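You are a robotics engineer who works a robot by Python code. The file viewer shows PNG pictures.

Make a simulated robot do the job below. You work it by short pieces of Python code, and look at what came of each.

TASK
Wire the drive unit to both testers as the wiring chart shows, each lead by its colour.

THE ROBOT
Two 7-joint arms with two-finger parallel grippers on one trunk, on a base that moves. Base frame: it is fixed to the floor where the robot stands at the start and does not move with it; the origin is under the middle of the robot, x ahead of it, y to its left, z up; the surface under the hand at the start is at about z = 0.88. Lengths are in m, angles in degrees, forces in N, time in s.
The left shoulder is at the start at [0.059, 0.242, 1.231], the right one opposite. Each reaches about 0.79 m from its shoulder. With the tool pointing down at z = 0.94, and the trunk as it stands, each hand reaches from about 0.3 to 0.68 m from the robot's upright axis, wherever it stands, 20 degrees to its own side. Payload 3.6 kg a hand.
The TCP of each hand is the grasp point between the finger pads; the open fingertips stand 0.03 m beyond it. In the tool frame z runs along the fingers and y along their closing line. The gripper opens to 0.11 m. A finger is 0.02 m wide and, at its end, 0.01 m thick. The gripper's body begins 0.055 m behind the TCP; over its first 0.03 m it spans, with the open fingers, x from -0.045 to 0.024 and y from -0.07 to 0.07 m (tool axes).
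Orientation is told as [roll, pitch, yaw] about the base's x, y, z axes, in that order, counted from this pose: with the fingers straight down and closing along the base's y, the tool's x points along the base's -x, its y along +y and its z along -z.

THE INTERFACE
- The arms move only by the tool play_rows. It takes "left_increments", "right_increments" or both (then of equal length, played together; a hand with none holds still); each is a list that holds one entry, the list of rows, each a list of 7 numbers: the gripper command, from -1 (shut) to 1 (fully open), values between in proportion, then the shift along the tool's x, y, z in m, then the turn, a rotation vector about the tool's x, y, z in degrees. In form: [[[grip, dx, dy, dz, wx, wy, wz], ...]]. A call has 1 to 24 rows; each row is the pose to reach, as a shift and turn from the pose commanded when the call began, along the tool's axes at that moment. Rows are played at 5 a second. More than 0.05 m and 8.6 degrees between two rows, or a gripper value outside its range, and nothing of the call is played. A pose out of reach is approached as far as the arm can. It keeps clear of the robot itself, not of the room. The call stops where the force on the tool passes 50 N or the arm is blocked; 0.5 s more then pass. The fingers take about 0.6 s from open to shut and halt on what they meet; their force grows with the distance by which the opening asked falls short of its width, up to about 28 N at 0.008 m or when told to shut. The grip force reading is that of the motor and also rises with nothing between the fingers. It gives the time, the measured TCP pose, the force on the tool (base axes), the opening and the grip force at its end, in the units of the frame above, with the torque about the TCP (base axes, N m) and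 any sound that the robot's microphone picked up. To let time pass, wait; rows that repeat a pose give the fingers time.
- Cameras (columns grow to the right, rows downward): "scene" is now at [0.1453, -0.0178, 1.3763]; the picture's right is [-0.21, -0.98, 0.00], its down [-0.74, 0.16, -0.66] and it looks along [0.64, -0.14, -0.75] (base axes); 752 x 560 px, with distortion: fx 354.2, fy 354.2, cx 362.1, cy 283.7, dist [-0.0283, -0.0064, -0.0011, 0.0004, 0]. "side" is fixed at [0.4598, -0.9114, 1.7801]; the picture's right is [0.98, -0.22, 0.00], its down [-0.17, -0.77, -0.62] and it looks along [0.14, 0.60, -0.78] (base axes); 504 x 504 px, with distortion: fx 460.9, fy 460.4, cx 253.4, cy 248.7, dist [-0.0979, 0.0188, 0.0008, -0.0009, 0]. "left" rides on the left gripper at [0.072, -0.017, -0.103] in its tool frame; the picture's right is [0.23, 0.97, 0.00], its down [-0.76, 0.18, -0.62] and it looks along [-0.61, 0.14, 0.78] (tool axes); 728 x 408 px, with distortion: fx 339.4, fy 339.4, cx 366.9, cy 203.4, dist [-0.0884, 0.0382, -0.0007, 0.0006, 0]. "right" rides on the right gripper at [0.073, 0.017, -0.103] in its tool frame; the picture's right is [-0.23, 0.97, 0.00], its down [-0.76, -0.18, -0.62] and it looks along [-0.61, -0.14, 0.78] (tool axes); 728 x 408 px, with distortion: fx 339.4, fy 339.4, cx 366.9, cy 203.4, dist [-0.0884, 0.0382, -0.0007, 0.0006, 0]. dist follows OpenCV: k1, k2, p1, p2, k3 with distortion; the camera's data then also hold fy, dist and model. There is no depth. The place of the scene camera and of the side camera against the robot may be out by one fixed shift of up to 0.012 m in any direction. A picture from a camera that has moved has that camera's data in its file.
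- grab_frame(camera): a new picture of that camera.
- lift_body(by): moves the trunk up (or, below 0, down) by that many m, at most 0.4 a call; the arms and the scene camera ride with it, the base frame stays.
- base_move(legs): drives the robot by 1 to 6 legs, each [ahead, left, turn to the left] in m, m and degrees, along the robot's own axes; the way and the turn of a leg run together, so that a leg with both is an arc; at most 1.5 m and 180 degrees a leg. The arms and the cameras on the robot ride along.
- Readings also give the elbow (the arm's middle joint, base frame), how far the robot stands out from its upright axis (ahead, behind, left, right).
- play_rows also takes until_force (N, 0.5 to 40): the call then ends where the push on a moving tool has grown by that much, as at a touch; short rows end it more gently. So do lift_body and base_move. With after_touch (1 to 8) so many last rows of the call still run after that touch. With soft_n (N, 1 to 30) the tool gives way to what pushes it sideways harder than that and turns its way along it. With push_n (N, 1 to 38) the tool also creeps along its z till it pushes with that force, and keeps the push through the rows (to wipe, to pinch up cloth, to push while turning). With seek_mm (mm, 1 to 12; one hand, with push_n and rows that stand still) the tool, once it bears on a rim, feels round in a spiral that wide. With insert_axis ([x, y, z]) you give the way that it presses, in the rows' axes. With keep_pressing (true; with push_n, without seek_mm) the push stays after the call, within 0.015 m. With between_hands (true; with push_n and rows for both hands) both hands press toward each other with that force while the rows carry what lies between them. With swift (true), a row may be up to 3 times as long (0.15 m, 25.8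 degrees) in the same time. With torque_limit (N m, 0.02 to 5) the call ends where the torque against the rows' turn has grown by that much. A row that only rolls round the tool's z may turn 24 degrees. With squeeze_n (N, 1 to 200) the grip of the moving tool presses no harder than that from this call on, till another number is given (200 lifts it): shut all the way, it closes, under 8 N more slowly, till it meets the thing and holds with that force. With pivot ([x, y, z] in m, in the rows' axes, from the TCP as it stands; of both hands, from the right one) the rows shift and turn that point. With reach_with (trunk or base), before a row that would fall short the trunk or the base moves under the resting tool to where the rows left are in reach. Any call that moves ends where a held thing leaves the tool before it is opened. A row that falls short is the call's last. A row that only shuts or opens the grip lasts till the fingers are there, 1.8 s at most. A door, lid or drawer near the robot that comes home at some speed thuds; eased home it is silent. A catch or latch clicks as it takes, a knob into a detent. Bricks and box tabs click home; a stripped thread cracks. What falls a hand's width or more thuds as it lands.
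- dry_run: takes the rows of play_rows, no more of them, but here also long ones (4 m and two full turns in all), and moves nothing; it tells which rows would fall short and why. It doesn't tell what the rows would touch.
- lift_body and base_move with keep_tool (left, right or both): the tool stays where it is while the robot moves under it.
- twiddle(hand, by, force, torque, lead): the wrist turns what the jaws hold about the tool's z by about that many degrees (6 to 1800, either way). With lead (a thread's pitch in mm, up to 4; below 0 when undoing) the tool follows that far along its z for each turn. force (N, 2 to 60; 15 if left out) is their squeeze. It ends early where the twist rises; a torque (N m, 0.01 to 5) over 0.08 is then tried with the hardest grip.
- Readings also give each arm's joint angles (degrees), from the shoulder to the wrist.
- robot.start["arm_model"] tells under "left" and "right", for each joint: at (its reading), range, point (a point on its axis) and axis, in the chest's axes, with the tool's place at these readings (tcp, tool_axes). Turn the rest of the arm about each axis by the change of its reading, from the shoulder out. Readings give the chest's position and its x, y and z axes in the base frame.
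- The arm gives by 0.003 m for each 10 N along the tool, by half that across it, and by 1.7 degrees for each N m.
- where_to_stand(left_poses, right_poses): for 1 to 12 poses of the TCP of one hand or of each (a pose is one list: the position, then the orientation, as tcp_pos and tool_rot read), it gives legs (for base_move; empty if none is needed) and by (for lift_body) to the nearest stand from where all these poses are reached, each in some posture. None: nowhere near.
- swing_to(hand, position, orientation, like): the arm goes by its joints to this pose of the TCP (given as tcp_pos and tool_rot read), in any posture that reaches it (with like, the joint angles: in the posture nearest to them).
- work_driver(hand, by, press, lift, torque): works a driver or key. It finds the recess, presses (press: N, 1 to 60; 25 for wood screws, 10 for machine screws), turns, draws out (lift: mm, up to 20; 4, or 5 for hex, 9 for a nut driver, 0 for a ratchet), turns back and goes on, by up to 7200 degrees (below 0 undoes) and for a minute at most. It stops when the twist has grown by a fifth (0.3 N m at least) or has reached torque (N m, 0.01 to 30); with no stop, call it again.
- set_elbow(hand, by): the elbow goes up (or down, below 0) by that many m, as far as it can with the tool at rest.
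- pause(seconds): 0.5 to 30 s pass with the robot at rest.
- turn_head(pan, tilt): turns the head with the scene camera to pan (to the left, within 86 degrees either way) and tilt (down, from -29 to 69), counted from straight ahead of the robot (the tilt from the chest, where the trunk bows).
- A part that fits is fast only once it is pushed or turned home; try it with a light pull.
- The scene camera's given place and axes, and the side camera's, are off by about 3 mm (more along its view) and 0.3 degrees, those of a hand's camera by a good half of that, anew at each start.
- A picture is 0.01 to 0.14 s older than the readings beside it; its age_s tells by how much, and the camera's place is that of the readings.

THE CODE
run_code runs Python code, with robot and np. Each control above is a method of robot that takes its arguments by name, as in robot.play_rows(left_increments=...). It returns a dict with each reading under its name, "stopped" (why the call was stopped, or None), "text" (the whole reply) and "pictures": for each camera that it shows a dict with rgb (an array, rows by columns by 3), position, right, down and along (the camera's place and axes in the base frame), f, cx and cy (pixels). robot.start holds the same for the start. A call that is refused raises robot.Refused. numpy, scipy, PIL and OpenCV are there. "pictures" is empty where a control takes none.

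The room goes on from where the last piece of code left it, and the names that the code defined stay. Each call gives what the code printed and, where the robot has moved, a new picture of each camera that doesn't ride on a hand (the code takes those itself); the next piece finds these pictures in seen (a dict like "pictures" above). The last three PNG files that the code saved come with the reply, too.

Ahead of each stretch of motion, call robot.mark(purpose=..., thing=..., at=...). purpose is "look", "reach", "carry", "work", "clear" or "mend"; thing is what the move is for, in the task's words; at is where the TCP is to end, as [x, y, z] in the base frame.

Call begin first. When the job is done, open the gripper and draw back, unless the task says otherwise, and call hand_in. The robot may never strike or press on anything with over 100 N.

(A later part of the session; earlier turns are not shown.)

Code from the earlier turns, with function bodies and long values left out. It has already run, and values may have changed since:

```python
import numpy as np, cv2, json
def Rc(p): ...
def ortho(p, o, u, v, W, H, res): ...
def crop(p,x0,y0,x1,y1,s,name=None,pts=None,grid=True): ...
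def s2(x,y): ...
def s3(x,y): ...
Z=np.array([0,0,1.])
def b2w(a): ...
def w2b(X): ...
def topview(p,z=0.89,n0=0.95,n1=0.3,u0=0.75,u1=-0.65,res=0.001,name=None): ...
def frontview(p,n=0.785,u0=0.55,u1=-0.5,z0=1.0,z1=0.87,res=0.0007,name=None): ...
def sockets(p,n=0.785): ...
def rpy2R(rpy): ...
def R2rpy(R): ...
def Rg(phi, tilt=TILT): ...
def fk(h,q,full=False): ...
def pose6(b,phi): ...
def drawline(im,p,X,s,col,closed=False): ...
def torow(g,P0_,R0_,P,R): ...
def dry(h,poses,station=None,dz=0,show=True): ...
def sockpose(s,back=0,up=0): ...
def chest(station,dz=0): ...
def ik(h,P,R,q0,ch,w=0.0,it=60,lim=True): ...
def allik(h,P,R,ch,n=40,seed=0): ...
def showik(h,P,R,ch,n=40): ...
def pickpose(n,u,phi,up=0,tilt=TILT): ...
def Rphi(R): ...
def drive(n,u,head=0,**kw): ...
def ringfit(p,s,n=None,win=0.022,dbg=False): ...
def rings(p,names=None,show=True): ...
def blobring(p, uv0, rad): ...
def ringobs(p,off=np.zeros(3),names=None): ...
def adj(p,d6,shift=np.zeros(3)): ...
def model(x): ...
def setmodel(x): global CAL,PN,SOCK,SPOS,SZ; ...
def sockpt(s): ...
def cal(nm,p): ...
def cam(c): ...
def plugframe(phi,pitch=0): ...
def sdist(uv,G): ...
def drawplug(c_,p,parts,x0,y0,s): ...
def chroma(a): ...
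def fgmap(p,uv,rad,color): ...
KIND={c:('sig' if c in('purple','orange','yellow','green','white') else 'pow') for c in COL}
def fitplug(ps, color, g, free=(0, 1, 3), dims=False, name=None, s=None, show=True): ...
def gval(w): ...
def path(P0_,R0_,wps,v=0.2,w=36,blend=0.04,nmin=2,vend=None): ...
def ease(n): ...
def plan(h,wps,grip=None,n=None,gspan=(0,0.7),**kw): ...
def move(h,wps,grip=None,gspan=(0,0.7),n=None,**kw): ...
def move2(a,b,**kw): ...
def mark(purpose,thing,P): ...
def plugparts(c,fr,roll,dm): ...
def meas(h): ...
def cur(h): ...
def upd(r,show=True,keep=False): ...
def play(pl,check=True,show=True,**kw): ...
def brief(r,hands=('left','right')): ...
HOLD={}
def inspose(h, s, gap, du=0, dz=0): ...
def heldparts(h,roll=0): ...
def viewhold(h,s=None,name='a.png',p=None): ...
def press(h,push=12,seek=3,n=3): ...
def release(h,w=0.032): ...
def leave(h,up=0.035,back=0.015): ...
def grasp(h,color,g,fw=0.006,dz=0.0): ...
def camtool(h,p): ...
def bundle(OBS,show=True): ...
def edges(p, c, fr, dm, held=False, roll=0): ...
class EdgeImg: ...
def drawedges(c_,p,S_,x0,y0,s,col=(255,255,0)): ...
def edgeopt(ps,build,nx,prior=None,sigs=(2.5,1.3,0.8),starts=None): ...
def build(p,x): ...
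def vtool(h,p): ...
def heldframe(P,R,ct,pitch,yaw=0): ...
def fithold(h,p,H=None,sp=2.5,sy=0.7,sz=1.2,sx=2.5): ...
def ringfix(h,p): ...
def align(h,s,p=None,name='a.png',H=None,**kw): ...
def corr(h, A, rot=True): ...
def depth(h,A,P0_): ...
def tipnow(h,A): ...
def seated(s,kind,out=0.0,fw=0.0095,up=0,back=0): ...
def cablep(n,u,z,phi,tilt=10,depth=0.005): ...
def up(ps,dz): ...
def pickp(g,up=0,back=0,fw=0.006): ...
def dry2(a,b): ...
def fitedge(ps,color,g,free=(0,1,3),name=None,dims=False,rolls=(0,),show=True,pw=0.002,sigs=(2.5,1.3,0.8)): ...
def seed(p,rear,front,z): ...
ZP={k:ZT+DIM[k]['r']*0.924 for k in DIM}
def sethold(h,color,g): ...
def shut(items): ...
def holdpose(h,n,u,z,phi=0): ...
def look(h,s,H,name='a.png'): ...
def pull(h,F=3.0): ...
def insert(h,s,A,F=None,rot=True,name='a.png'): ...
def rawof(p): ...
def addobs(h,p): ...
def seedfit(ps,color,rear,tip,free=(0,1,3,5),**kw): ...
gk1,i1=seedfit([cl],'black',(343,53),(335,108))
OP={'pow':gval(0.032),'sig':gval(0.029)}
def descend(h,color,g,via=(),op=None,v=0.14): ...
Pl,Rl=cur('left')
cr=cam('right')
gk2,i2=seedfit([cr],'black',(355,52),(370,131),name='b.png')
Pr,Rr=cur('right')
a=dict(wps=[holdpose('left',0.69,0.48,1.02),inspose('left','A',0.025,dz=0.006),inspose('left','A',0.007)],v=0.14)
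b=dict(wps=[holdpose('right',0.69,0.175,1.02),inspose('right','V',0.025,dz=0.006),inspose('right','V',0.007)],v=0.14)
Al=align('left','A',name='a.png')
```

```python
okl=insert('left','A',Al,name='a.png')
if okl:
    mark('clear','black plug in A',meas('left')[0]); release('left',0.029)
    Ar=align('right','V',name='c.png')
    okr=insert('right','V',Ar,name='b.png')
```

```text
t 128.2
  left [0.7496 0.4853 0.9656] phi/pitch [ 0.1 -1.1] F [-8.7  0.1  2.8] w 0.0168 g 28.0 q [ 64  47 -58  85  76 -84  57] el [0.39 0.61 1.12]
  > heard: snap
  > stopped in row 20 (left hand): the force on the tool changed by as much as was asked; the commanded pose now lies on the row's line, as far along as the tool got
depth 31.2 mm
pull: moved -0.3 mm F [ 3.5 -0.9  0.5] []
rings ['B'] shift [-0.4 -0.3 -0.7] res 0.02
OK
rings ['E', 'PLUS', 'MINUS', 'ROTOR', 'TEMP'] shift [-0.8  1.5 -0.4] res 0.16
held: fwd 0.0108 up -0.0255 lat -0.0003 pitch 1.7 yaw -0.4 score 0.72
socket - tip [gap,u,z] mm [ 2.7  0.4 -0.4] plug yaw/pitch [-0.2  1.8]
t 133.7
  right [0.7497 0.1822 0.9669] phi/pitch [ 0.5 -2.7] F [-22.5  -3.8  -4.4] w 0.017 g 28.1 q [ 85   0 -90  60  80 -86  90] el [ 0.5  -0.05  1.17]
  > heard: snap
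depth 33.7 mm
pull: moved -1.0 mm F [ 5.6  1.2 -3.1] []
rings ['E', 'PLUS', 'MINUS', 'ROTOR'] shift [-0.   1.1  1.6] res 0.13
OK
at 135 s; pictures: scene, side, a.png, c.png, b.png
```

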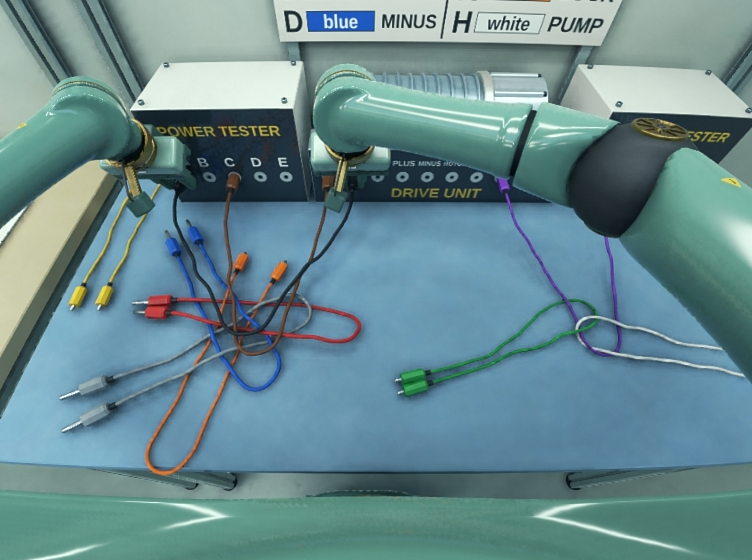

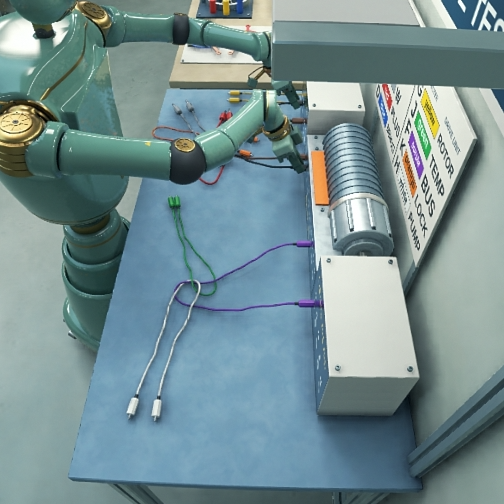

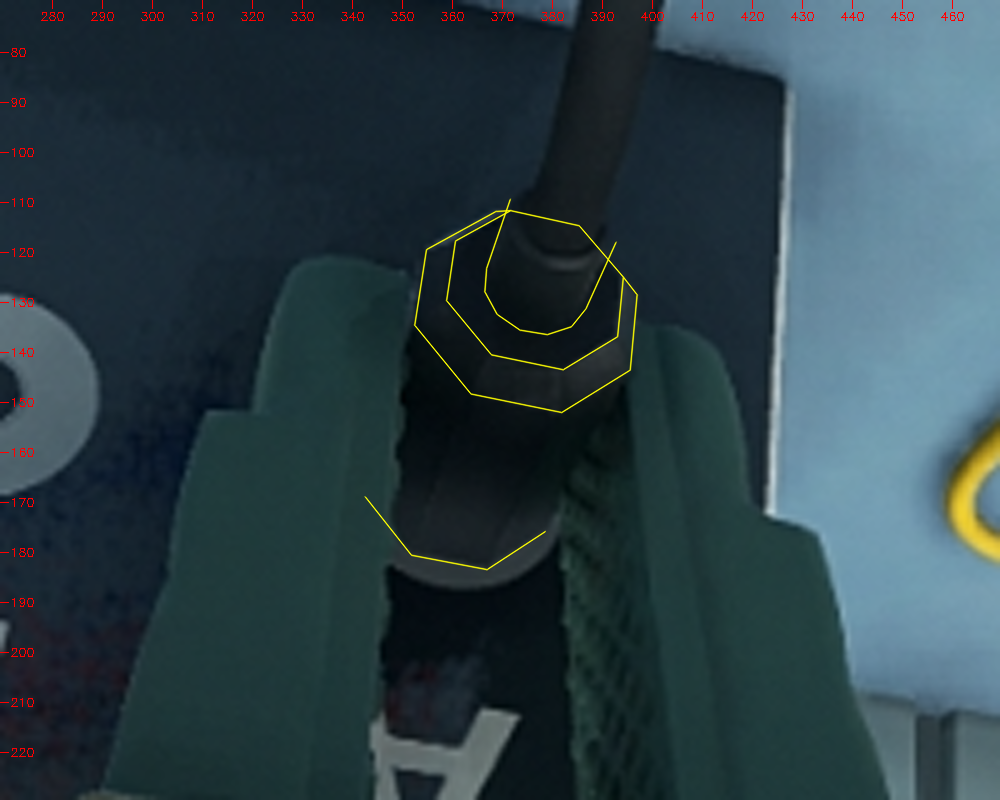

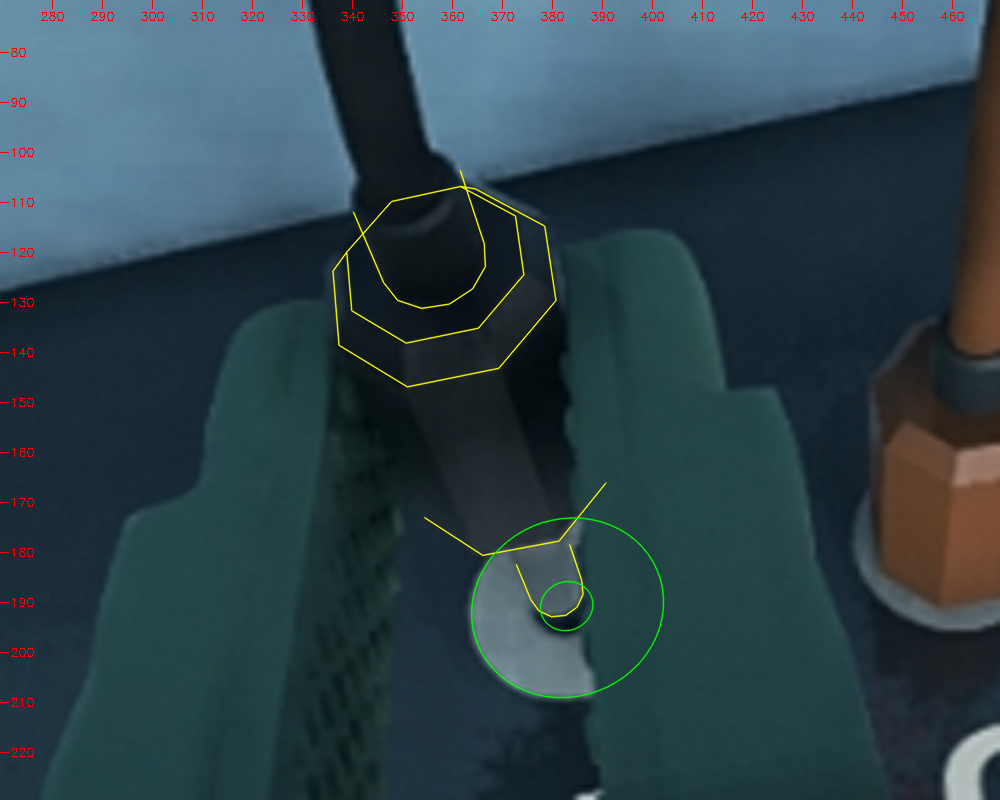

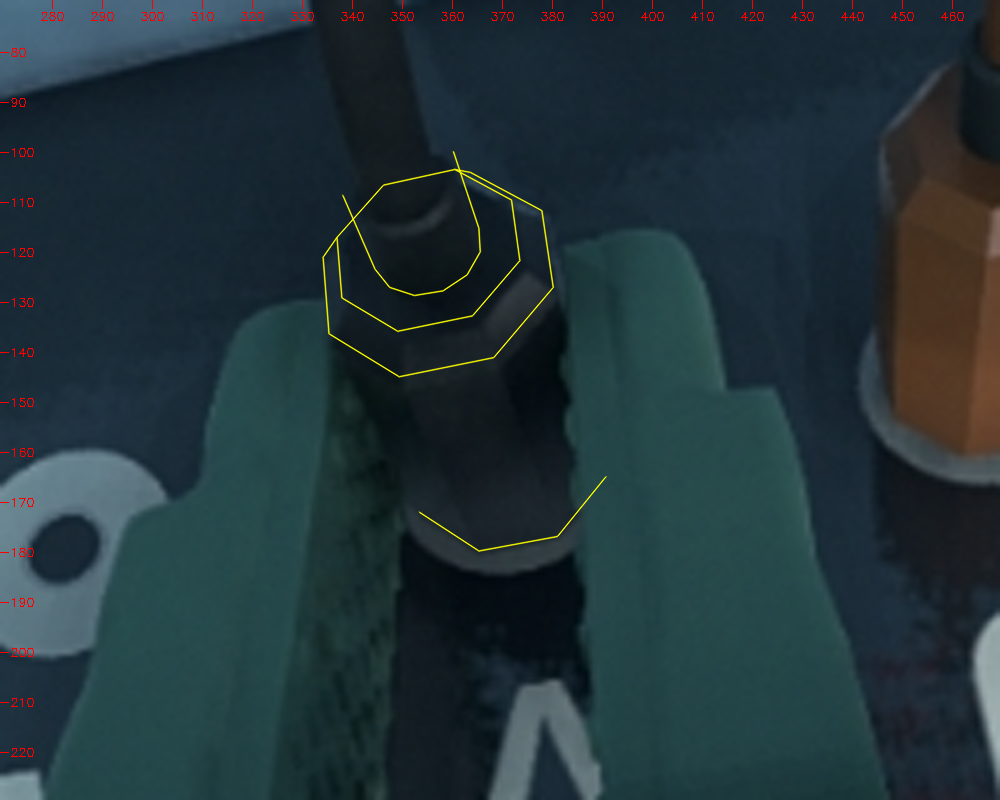

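```python
Sn=cam('scene'); Dn=cam('side')
S5=cal('scene',rawof(Sn))
topview(Dn,z=0.887,n0=0.62,n1=0.35,u0=0.2,u1=-0.55,res=0.0005,name='a.png')
gw1=np.array([0.468,-0.463,ZP['sig'],-88,0,0]); gw2=np.array([0.42,-0.462,ZP['sig'],-92,0,0])
dry('right',[leave('right',0.05,0.025),(b2w([0.58,-0.15,1.08]),Rg(-30)),pickp(gw1,0.06,0.03),pickp(gw1),pickp(gw1,0.08),sockpose('PUMP',0.08,0.05),sockpose('PUMP'),sockpose('PUMP',0.03,0.06),pickp(gw2,0.06,0.03),pickp(gw2),pickp(gw2,0.08),sockpose('H',0.08,0.05),sockpose('H')])
ch=chest((0.135,0.157))
for g in(gw1,gw2): showik('right',*pickp(g),ch)
```

```text
every row is in reach
   branch 1 n 10 best [  42.   91.  -65.  105. -153.   85.  -88.] margin 11 elbow [ 0.22 -0.4   1.22] elz range 0.96 1.33
   branch -1 n 21 best [  14.   19.   38.  105.   34. -128.   90.] margin 36 elbow [ 0.25 -0.21  0.95] elz range 0.95 1.33
   branch 1 n 9 best [110.  10. 132. 111. 124.  24. 116.] margin 15 elbow [ 0.49 -0.16  1.28] elz range 0.96 1.34
   branch -1 n 19 best [ -30.   63.   26.  111.   72. -112.  137.] margin 33 elbow [ 0.14 -0.37  1.11] elz range 0.94 1.35
at 135 s; pictures: scene, side, a.png
```

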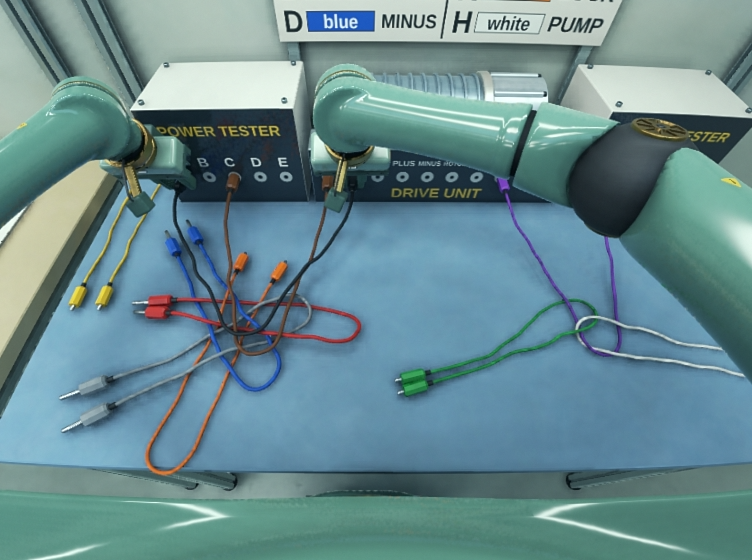

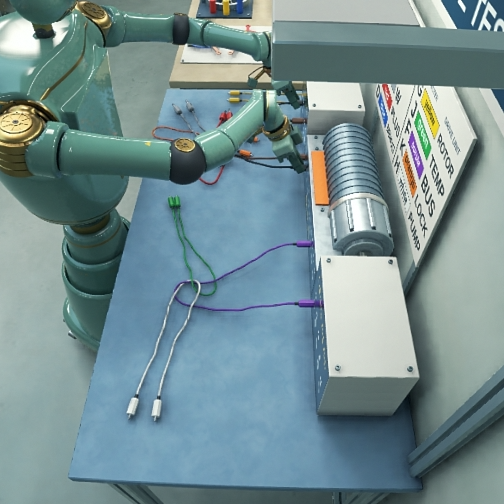

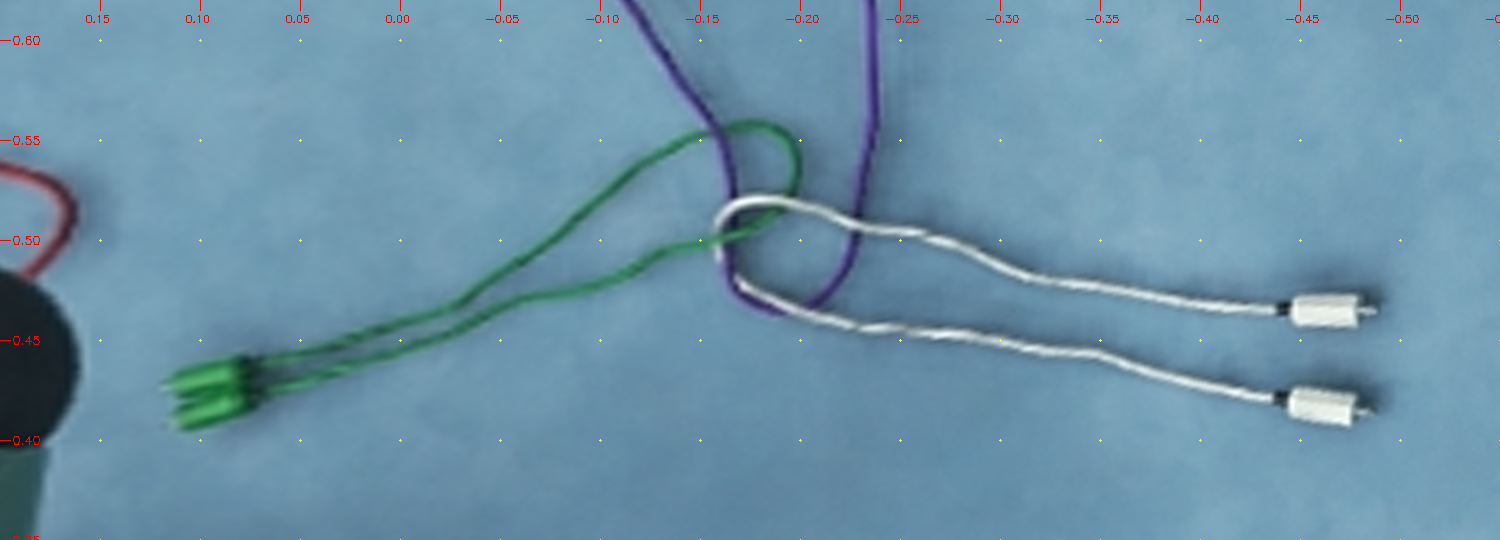

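```python
gw1=np.array([0.465,-0.463,ZP['sig'],-91,0,0]); gw2=np.array([0.417,-0.461,ZP['sig'],-98,0,0])
mark('clear','black plug in V',leave('right')[0]); release('right',0.028)
a=dict(wps=[leave('left',0.05,0.025),(b2w([0.56,0.55,1.10]),Rg(-5))],v=0.12)
b=dict(wps=[leave('right',0.05,0.025),(b2w([0.60,-0.1,1.08]),Rg(-35)),pickp(gw1,0.13,0.08),pickp(gw1,0.05,0.025)],v=0.23,w=40,grip=OP['sig'])
dry2(a,b)
mark('reach',"white lead's plug",pickp(gw1)[0])
move2(a,b)
cr=cam('right'); gw1,i1=fitedge([cr],'white',gw1,free=(0,1,3,5),name='b.png',sigs=(4,2,1)); crop(cr,0,0,728,408,2,'a.png');
```

```text
19 every row is in reach
t 140.7
  left [0.5595 0.5491 1.0977] phi/pitch [-4.7  0.7] F [ 0.8  0.1 -0.4] w 0.029 g 0.0 q [ 62  90 -49 128 101 -83  60] el [0.22 0.71 1.23]
  right [ 0.465  -0.4258  0.9645] phi/pitch [-90.6  -0.1] F [-0.4  0.7 -0.1] w 0.0278 g 0.0 q [  99   94 -111  113   86 -103  148] el [ 0.2  -0.4   1.22]
white edge [  0.4662  -0.4632   0.8874 -90.599    0.       1.1933] score 1.41
at 141 s; pictures: scene, side, b.png, a.png
```

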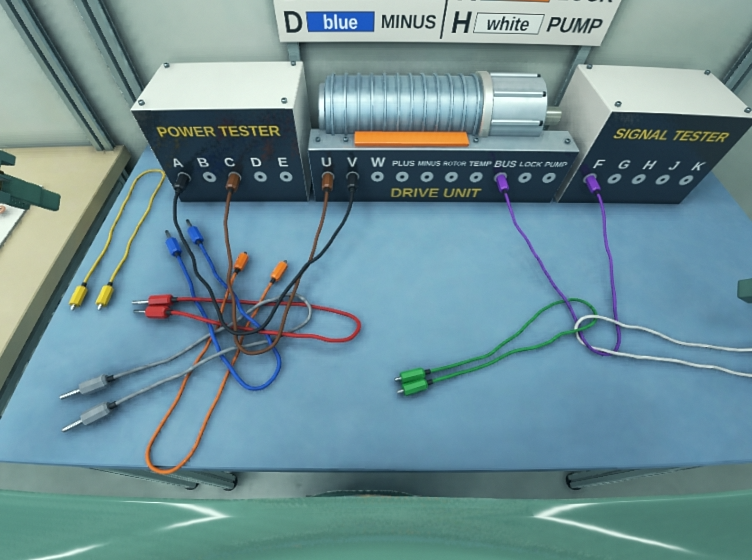

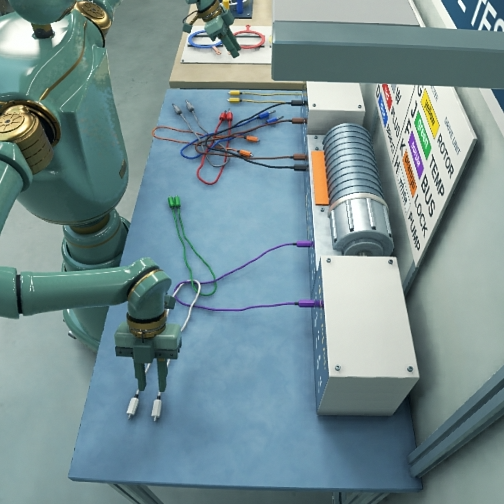

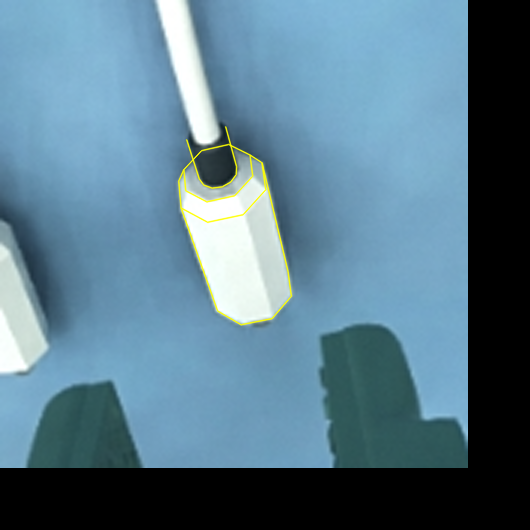

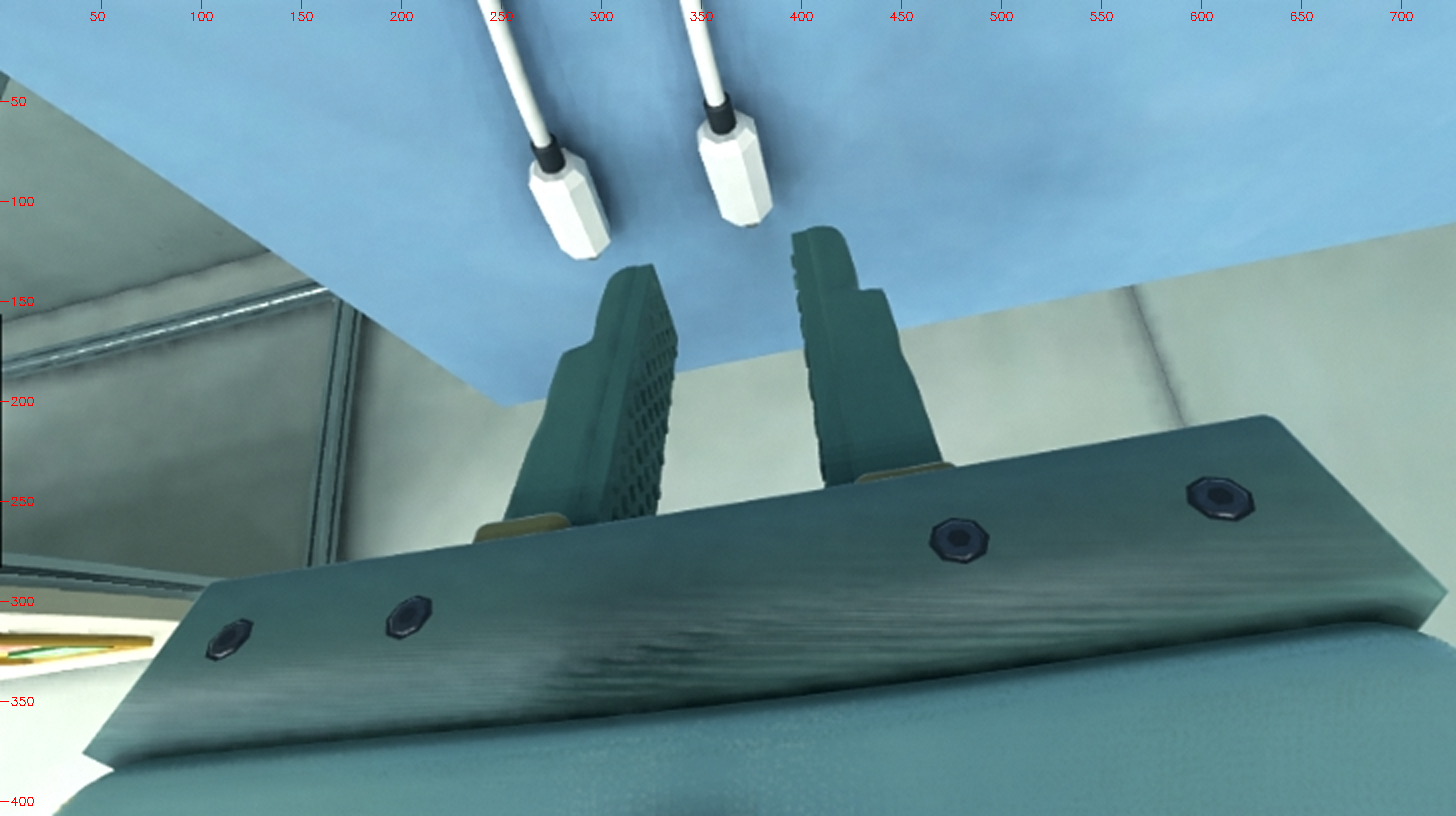

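```python
def descend(h,color,g,via=(),op=None,v=0.1):
    P0_=cur(h)[0]; pre=[pickp(g,0.025,0.006)] if (via or P0_[2]-pickp(g)[0][2]>0.03) else []
    r=move(h,list(via)+pre+[pickp(g,0.005)],grip=op or OP[KIND[color]],v=v,blend=0.015,show=False)
    r=move(h,[pickp(g)],n=2,until_force=5,show=False)
    if r['stopped']: brief(r,[h])
    return r
def carry(h,s,via,gap=0.007,v=0.17,lift=0.05,**kw):
    P,R=cur(h); tg=inspose(h,s,gap); mark('carry','%s lead to %s'%(HOLD[h]['color'],s),tg[0])
    return move(h,[(P+Z*lift,R)]+[holdpose(h,*x) for x in via]+[inspose(h,s,gap+0.022,dz=0.008),tg],v=v,blend=0.04,**kw)
descend('right','white',gw1); shut([('right','white',gw1)])
carry('right','PUMP',[(0.60,-0.40,0.99,-55),(0.69,-0.24,1.01,-15)],gap=0.009)
A=align('right','PUMP')
```

```text
t 144.5
  right [ 0.466  -0.452   0.9121] phi/pitch [-90.6  -0.1] F [-0.1 -0.  -0.3] w 0.0137 g 28.1 q [  93   91 -116  104   78  -88  143] el [ 0.21 -0.4   1.21]
right hold fwd/up 0.0113 -0.0247
t 148.5
  right [ 0.7321 -0.1687  0.9672] phi/pitch [0.1 0.2] F [-0.3 -0.4 -0.9] w 0.0137 g 28.1 q [  96   53 -107   92   81  -59   66] el [ 0.4  -0.32  1.22]
rings ['TEMP', 'LOCK', 'G', 'H', 'J'] shift [0.1 0.5 0.3] res 0.08
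held: fwd 0.0061 up -0.0247 lat -0.0001 pitch 0.4 yaw -0.8 score 1.29
socket - tip [gap,u,z] mm [ 9.2 -0.8 -0.2] plug yaw/pitch [-0.6  0.5]
at 148 s; pictures: scene, side, a.png
```

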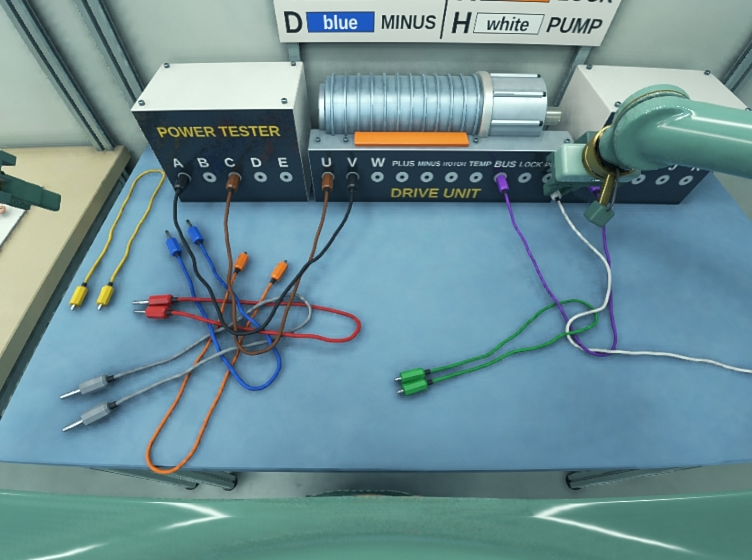

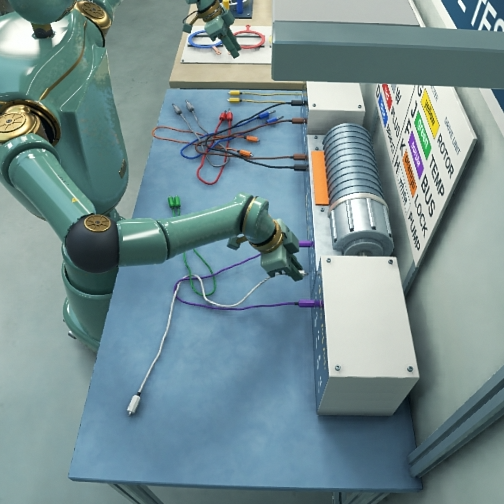

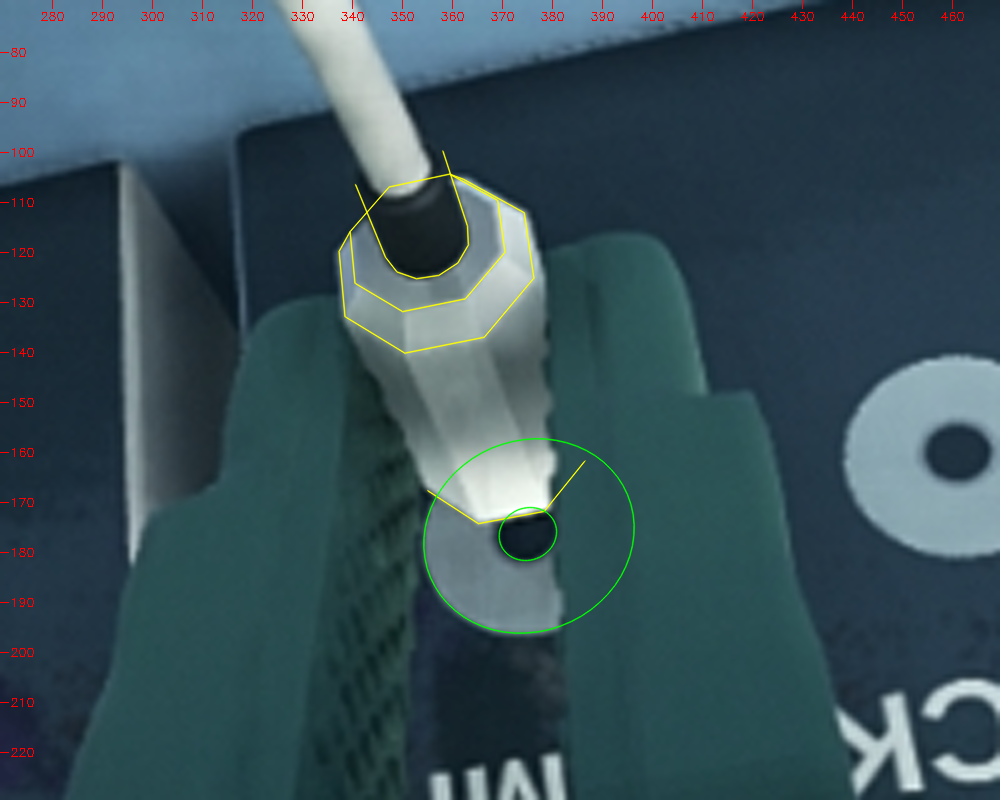

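```python
def ins(h,s,A,name='a.png'):
    rot=abs(A['ang'][1])>1.5 or abs(A['ang'][0])>1.5
    return insert(h,s,A,rot=rot,name=name)
ok=ins('right','PUMP',A)
Dn=cam('side'); gw2,_=fitedge([Dn],'white',gw2,free=(0,1,3),sigs=(2,1))
if ok:
    mark('clear','white plug in PUMP',leave('right')[0]); release('right',0.028)
    mark('reach',"white lead's second plug",pickp(gw2)[0])
    move('right',[leave('right',0.05,0.025),pickp(gw2,0.14,0.07),pickp(gw2,0.05,0.025)],v=0.22,w=40,grip=OP['sig'])
    cr=cam('right'); gw2,i1=fitedge([cr],'white',gw2,free=(0,1,3,5),name='b.png',sigs=(4,2,1))
```

```text
t 151.7
  right [ 0.7498 -0.1696  0.966 ] phi/pitch [ 0.2 -0.4] F [-7.7 -0.5  4. ] w 0.0137 g 28.4 q [  95   50 -106   85   85  -59   61] el [ 0.42 -0.3   1.22]
  > heard: snap
  > stopped in row 13 (right hand): the force on the tool changed by as much as was asked; the commanded pose now lies on the row's line, as far along as the tool got
depth 8.3 mm
pull: moved -0.4 mm F [ 4.  -0.1  0.2] []
rings ['LOCK', 'G', 'H'] shift [-1.8  0.4  0.8] res 0.05
OK
white edge [   0.4191   -0.4557    0.8874 -105.0324    0.        0.    ] score 1.38 
Traceback (most recent call last):
  File "code55", line 10, in <module>
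    move('right',[leave('right',0.05,0.025),pickp(gw2,0.14,0.07),pickp(gw2,0.05,0.025)],v=0.22,w=40,grip=OP['sig'])
    ~~~~^^^^^^^^^^^^^^^^^^^^^^^^^^^^^^^^^^^^^^^^^^^^^^^^^^^^^^^^^^^^^^^^^^^^^^^^^^^^^^^^^^^^^^^^^^^^^^^^^^^^^^^^^^^
  File "code15", line 49, in move
    return play({h:plan(h,wps,grip,n=n,gspan=gspan,**pk)},**kw)
  File "code17", line 25, in play
    if 'every row is in reach' not in t: raise RuntimeError(t)
                                         ^^^^^^^^^^^^^^^^^^^^^
RuntimeError: right hand would fall short: row 15, 16 (row 15: joint 7 at its end (1 is at the shoulder); short by 0.025 m and 7.0 degrees; another posture of the arm reaches the last pose; with reach_with the robot looks for a place from which the rows are in reach)
at 154 s; pictures: scene, side, a.png
```

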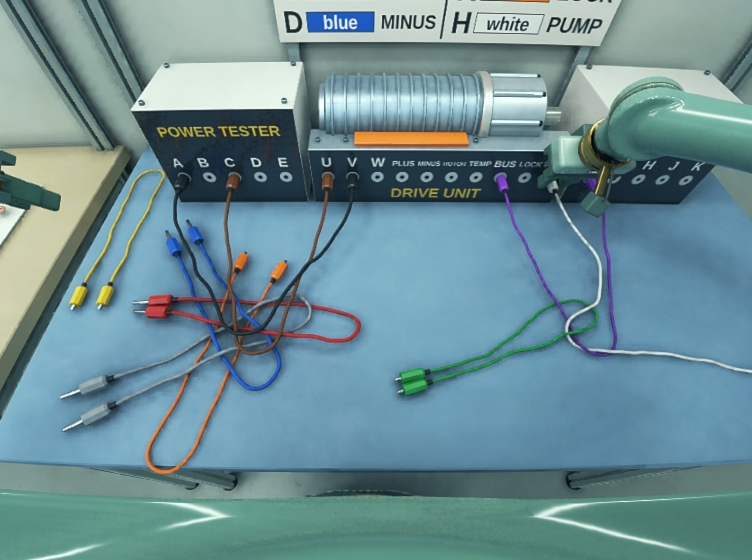

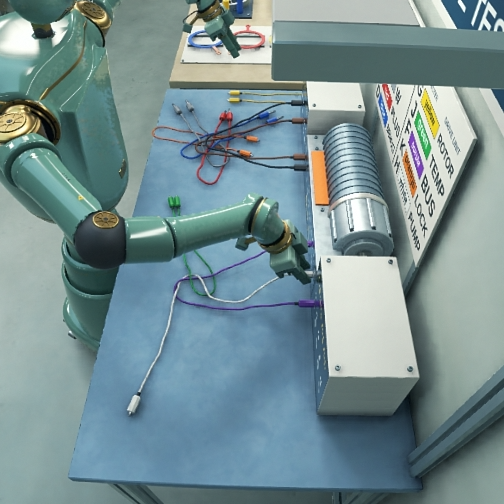

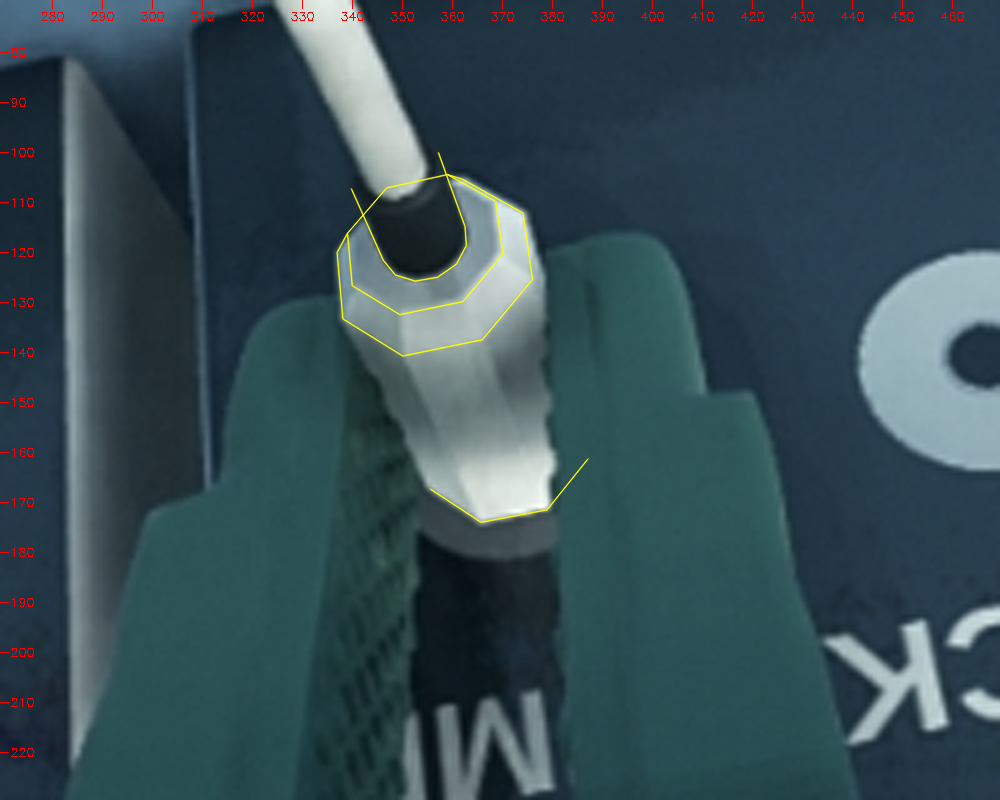

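```python
for ph in(-104,-100,-96):
    g=gw2.copy(); g[3]=ph
    print(ph,end=' '); dry('right',[leave('right',0.05,0.025),(b2w([0.52,-0.40,1.04]),Rg(-60)),pickp(g,0.04,0.012),pickp(g),pickp(g,0.05),(b2w([0.58,-0.44,1.02]),Rg(-50)),sockpose('H',0.05,0.02),sockpose('H')])
```

```text
-104 every row is in reach
-100 every row is in reach
-96 every row is in reach
at 154 s; pictures: scene, side
```

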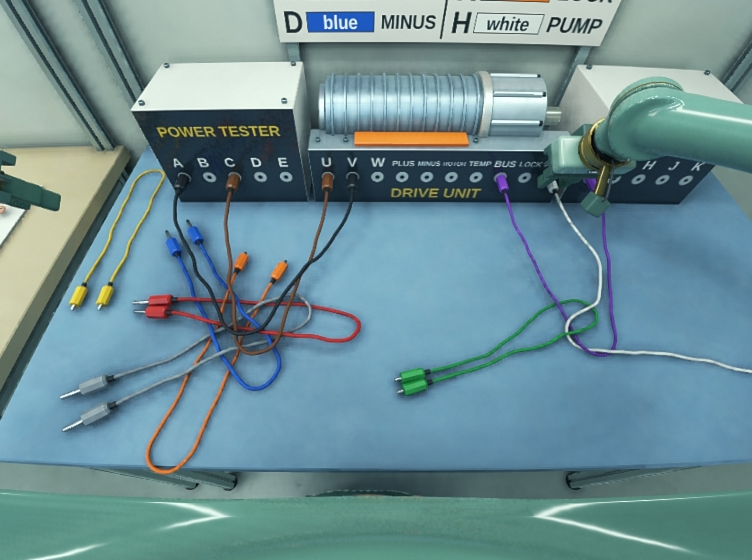

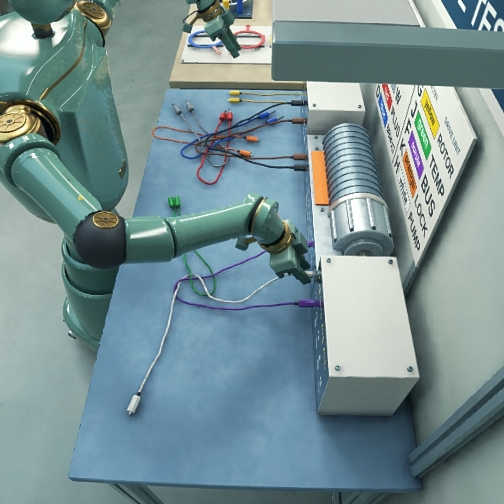

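```python
g=gw2.copy(); g[3]=-101
move('right',[leave('right',0.05,0.025),(b2w([0.52,-0.40,1.04]),Rg(-60)),pickp(g,0.04,0.012)],v=0.22,w=40,grip=OP['sig'])
cr=cam('right'); gw2,i1=fitedge([cr],'white',gw2,free=(0,1,3,5),name='b.png',sigs=(4,2,1))
```

```text
t 157.5
  right [ 0.4242 -0.4318  0.9488] phi/pitch [-101.2    0.1] F [0.1 0.  0.1] w 0.0279 g 0.2 q [  96   98 -112  115   87 -104  158] el [ 0.18 -0.39  1.21]
white edge [   0.4178   -0.4541    0.8874 -103.9867    0.        1.2189] score 1.33
at 157 s; pictures: scene, side, b.png
```

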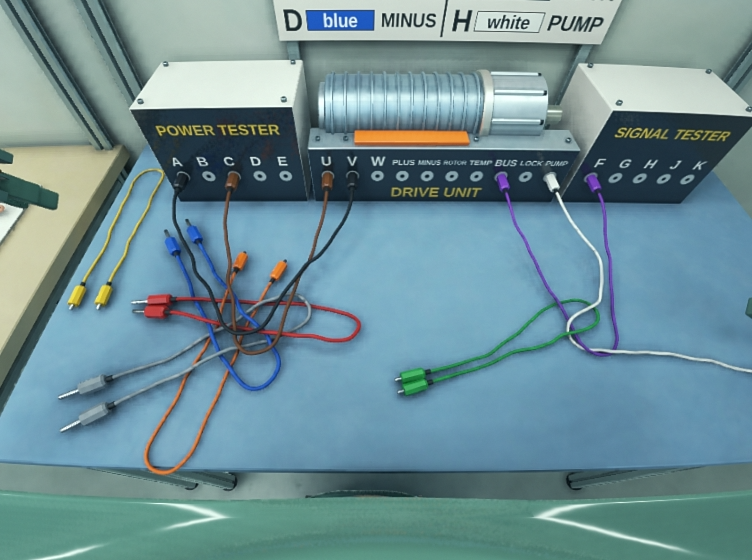

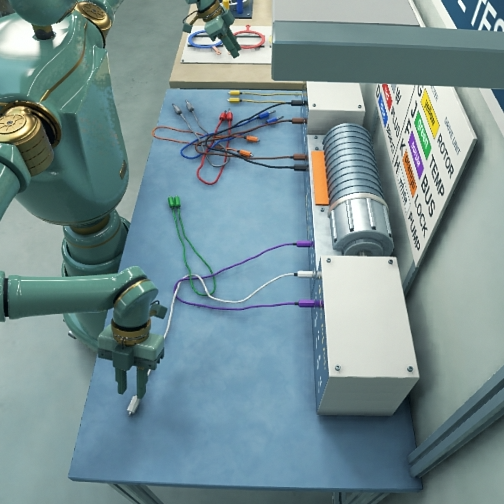

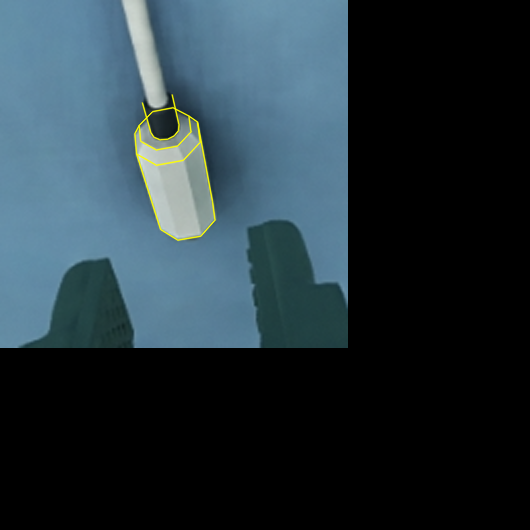

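```python
descend('right','white',gw2); shut([('right','white',gw2)])
carry('right','H',[(0.57,-0.43,0.98,-55)],gap=0.008)
A=align('right','H')
```

```text
t 160.7
  right [ 0.4202 -0.4413  0.9121] phi/pitch [-103.9    0. ] F [-0.2 -1.  -0.9] w 0.014 g 28.2 q [  92   95 -115  110   82  -96  159] el [ 0.19 -0.4   1.21]
right hold fwd/up 0.013 -0.0247
t 165.4
  right [ 0.7299 -0.3372  0.9672] phi/pitch [-0.2  0.2] F [ 0.7 -0.  -1. ] w 0.014 g 28.3 q [  98   63 -110   73  103  -49   25] el [ 0.36 -0.35  1.22]
rings ['G', 'K'] shift [ 0.1 -0.2 -0.4] res 0.02
held: fwd 0.0095 up -0.0242 lat -0.0001 pitch 0.3 yaw -0.6 score 1.15
socket - tip [gap,u,z] mm [ 6.8  1.4 -0.9] plug yaw/pitch [-0.7  0.5]
at 165 s; pictures: scene, side, a.png
```

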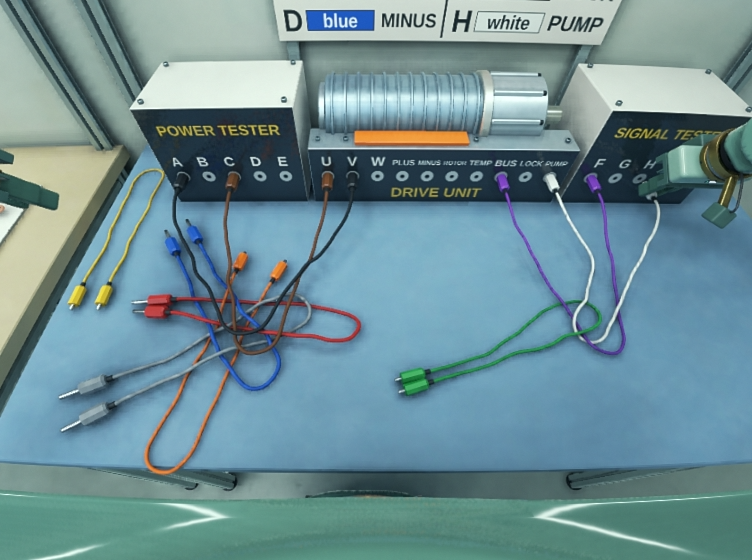

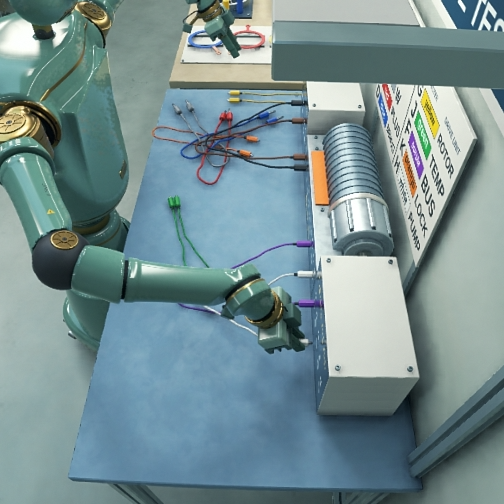

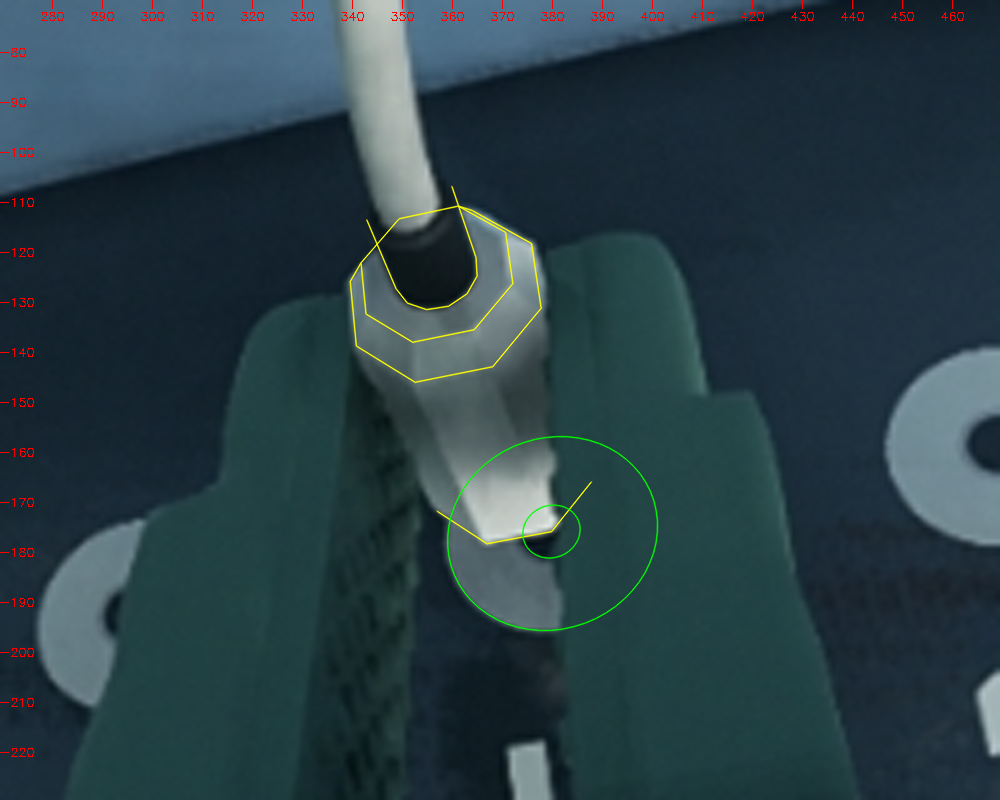

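```python
ok=ins('right','H',A)
Sn=cam('scene')
topview(Sn,z=ZP['sig'],n0=0.52,n1=0.37,u0=0.16,u1=-0.08,res=0.0002,name='b.png')
gg1=np.array([0.432,0.098,ZP['sig'],105,0,0]); gg2=np.array([0.416,0.096,ZP['sig'],108,0,0])
dry('right',[leave('right',0.05,0.025),(b2w([0.56,-0.15,1.05]),Rg(50)),pickp(gg2,0.05,0.05),pickp(gg2,0,0.04),pickp(gg2),pickp(gg2,0.06),(b2w([0.58,-0.1,1.06]),Rg(40)),sockpose('J',0.07,0.05),sockpose('J',0.0)])
```

```text
t 168.7
  right [ 0.748  -0.3365  0.9666] phi/pitch [-0.1 -0.7] F [-8.6 -0.4  1.3] w 0.014 g 28.2 q [  96   59 -108   66  107  -50   22] el [ 0.38 -0.33  1.22]
  > heard: snap
  > stopped in row 12 (right hand): the force on the tool changed by as much as was asked; the commanded pose now lies on the row's line, as far along as the tool got
depth 11.0 mm
pull: moved -0.3 mm F [ 3.8 -1.8 -1.8] []
rings ['G', 'J', 'K'] shift [ 0.5  0.6 -0.1] res 1.27
OK
every row is in reach
at 170 s; pictures: scene, side, a.png, b.png
```

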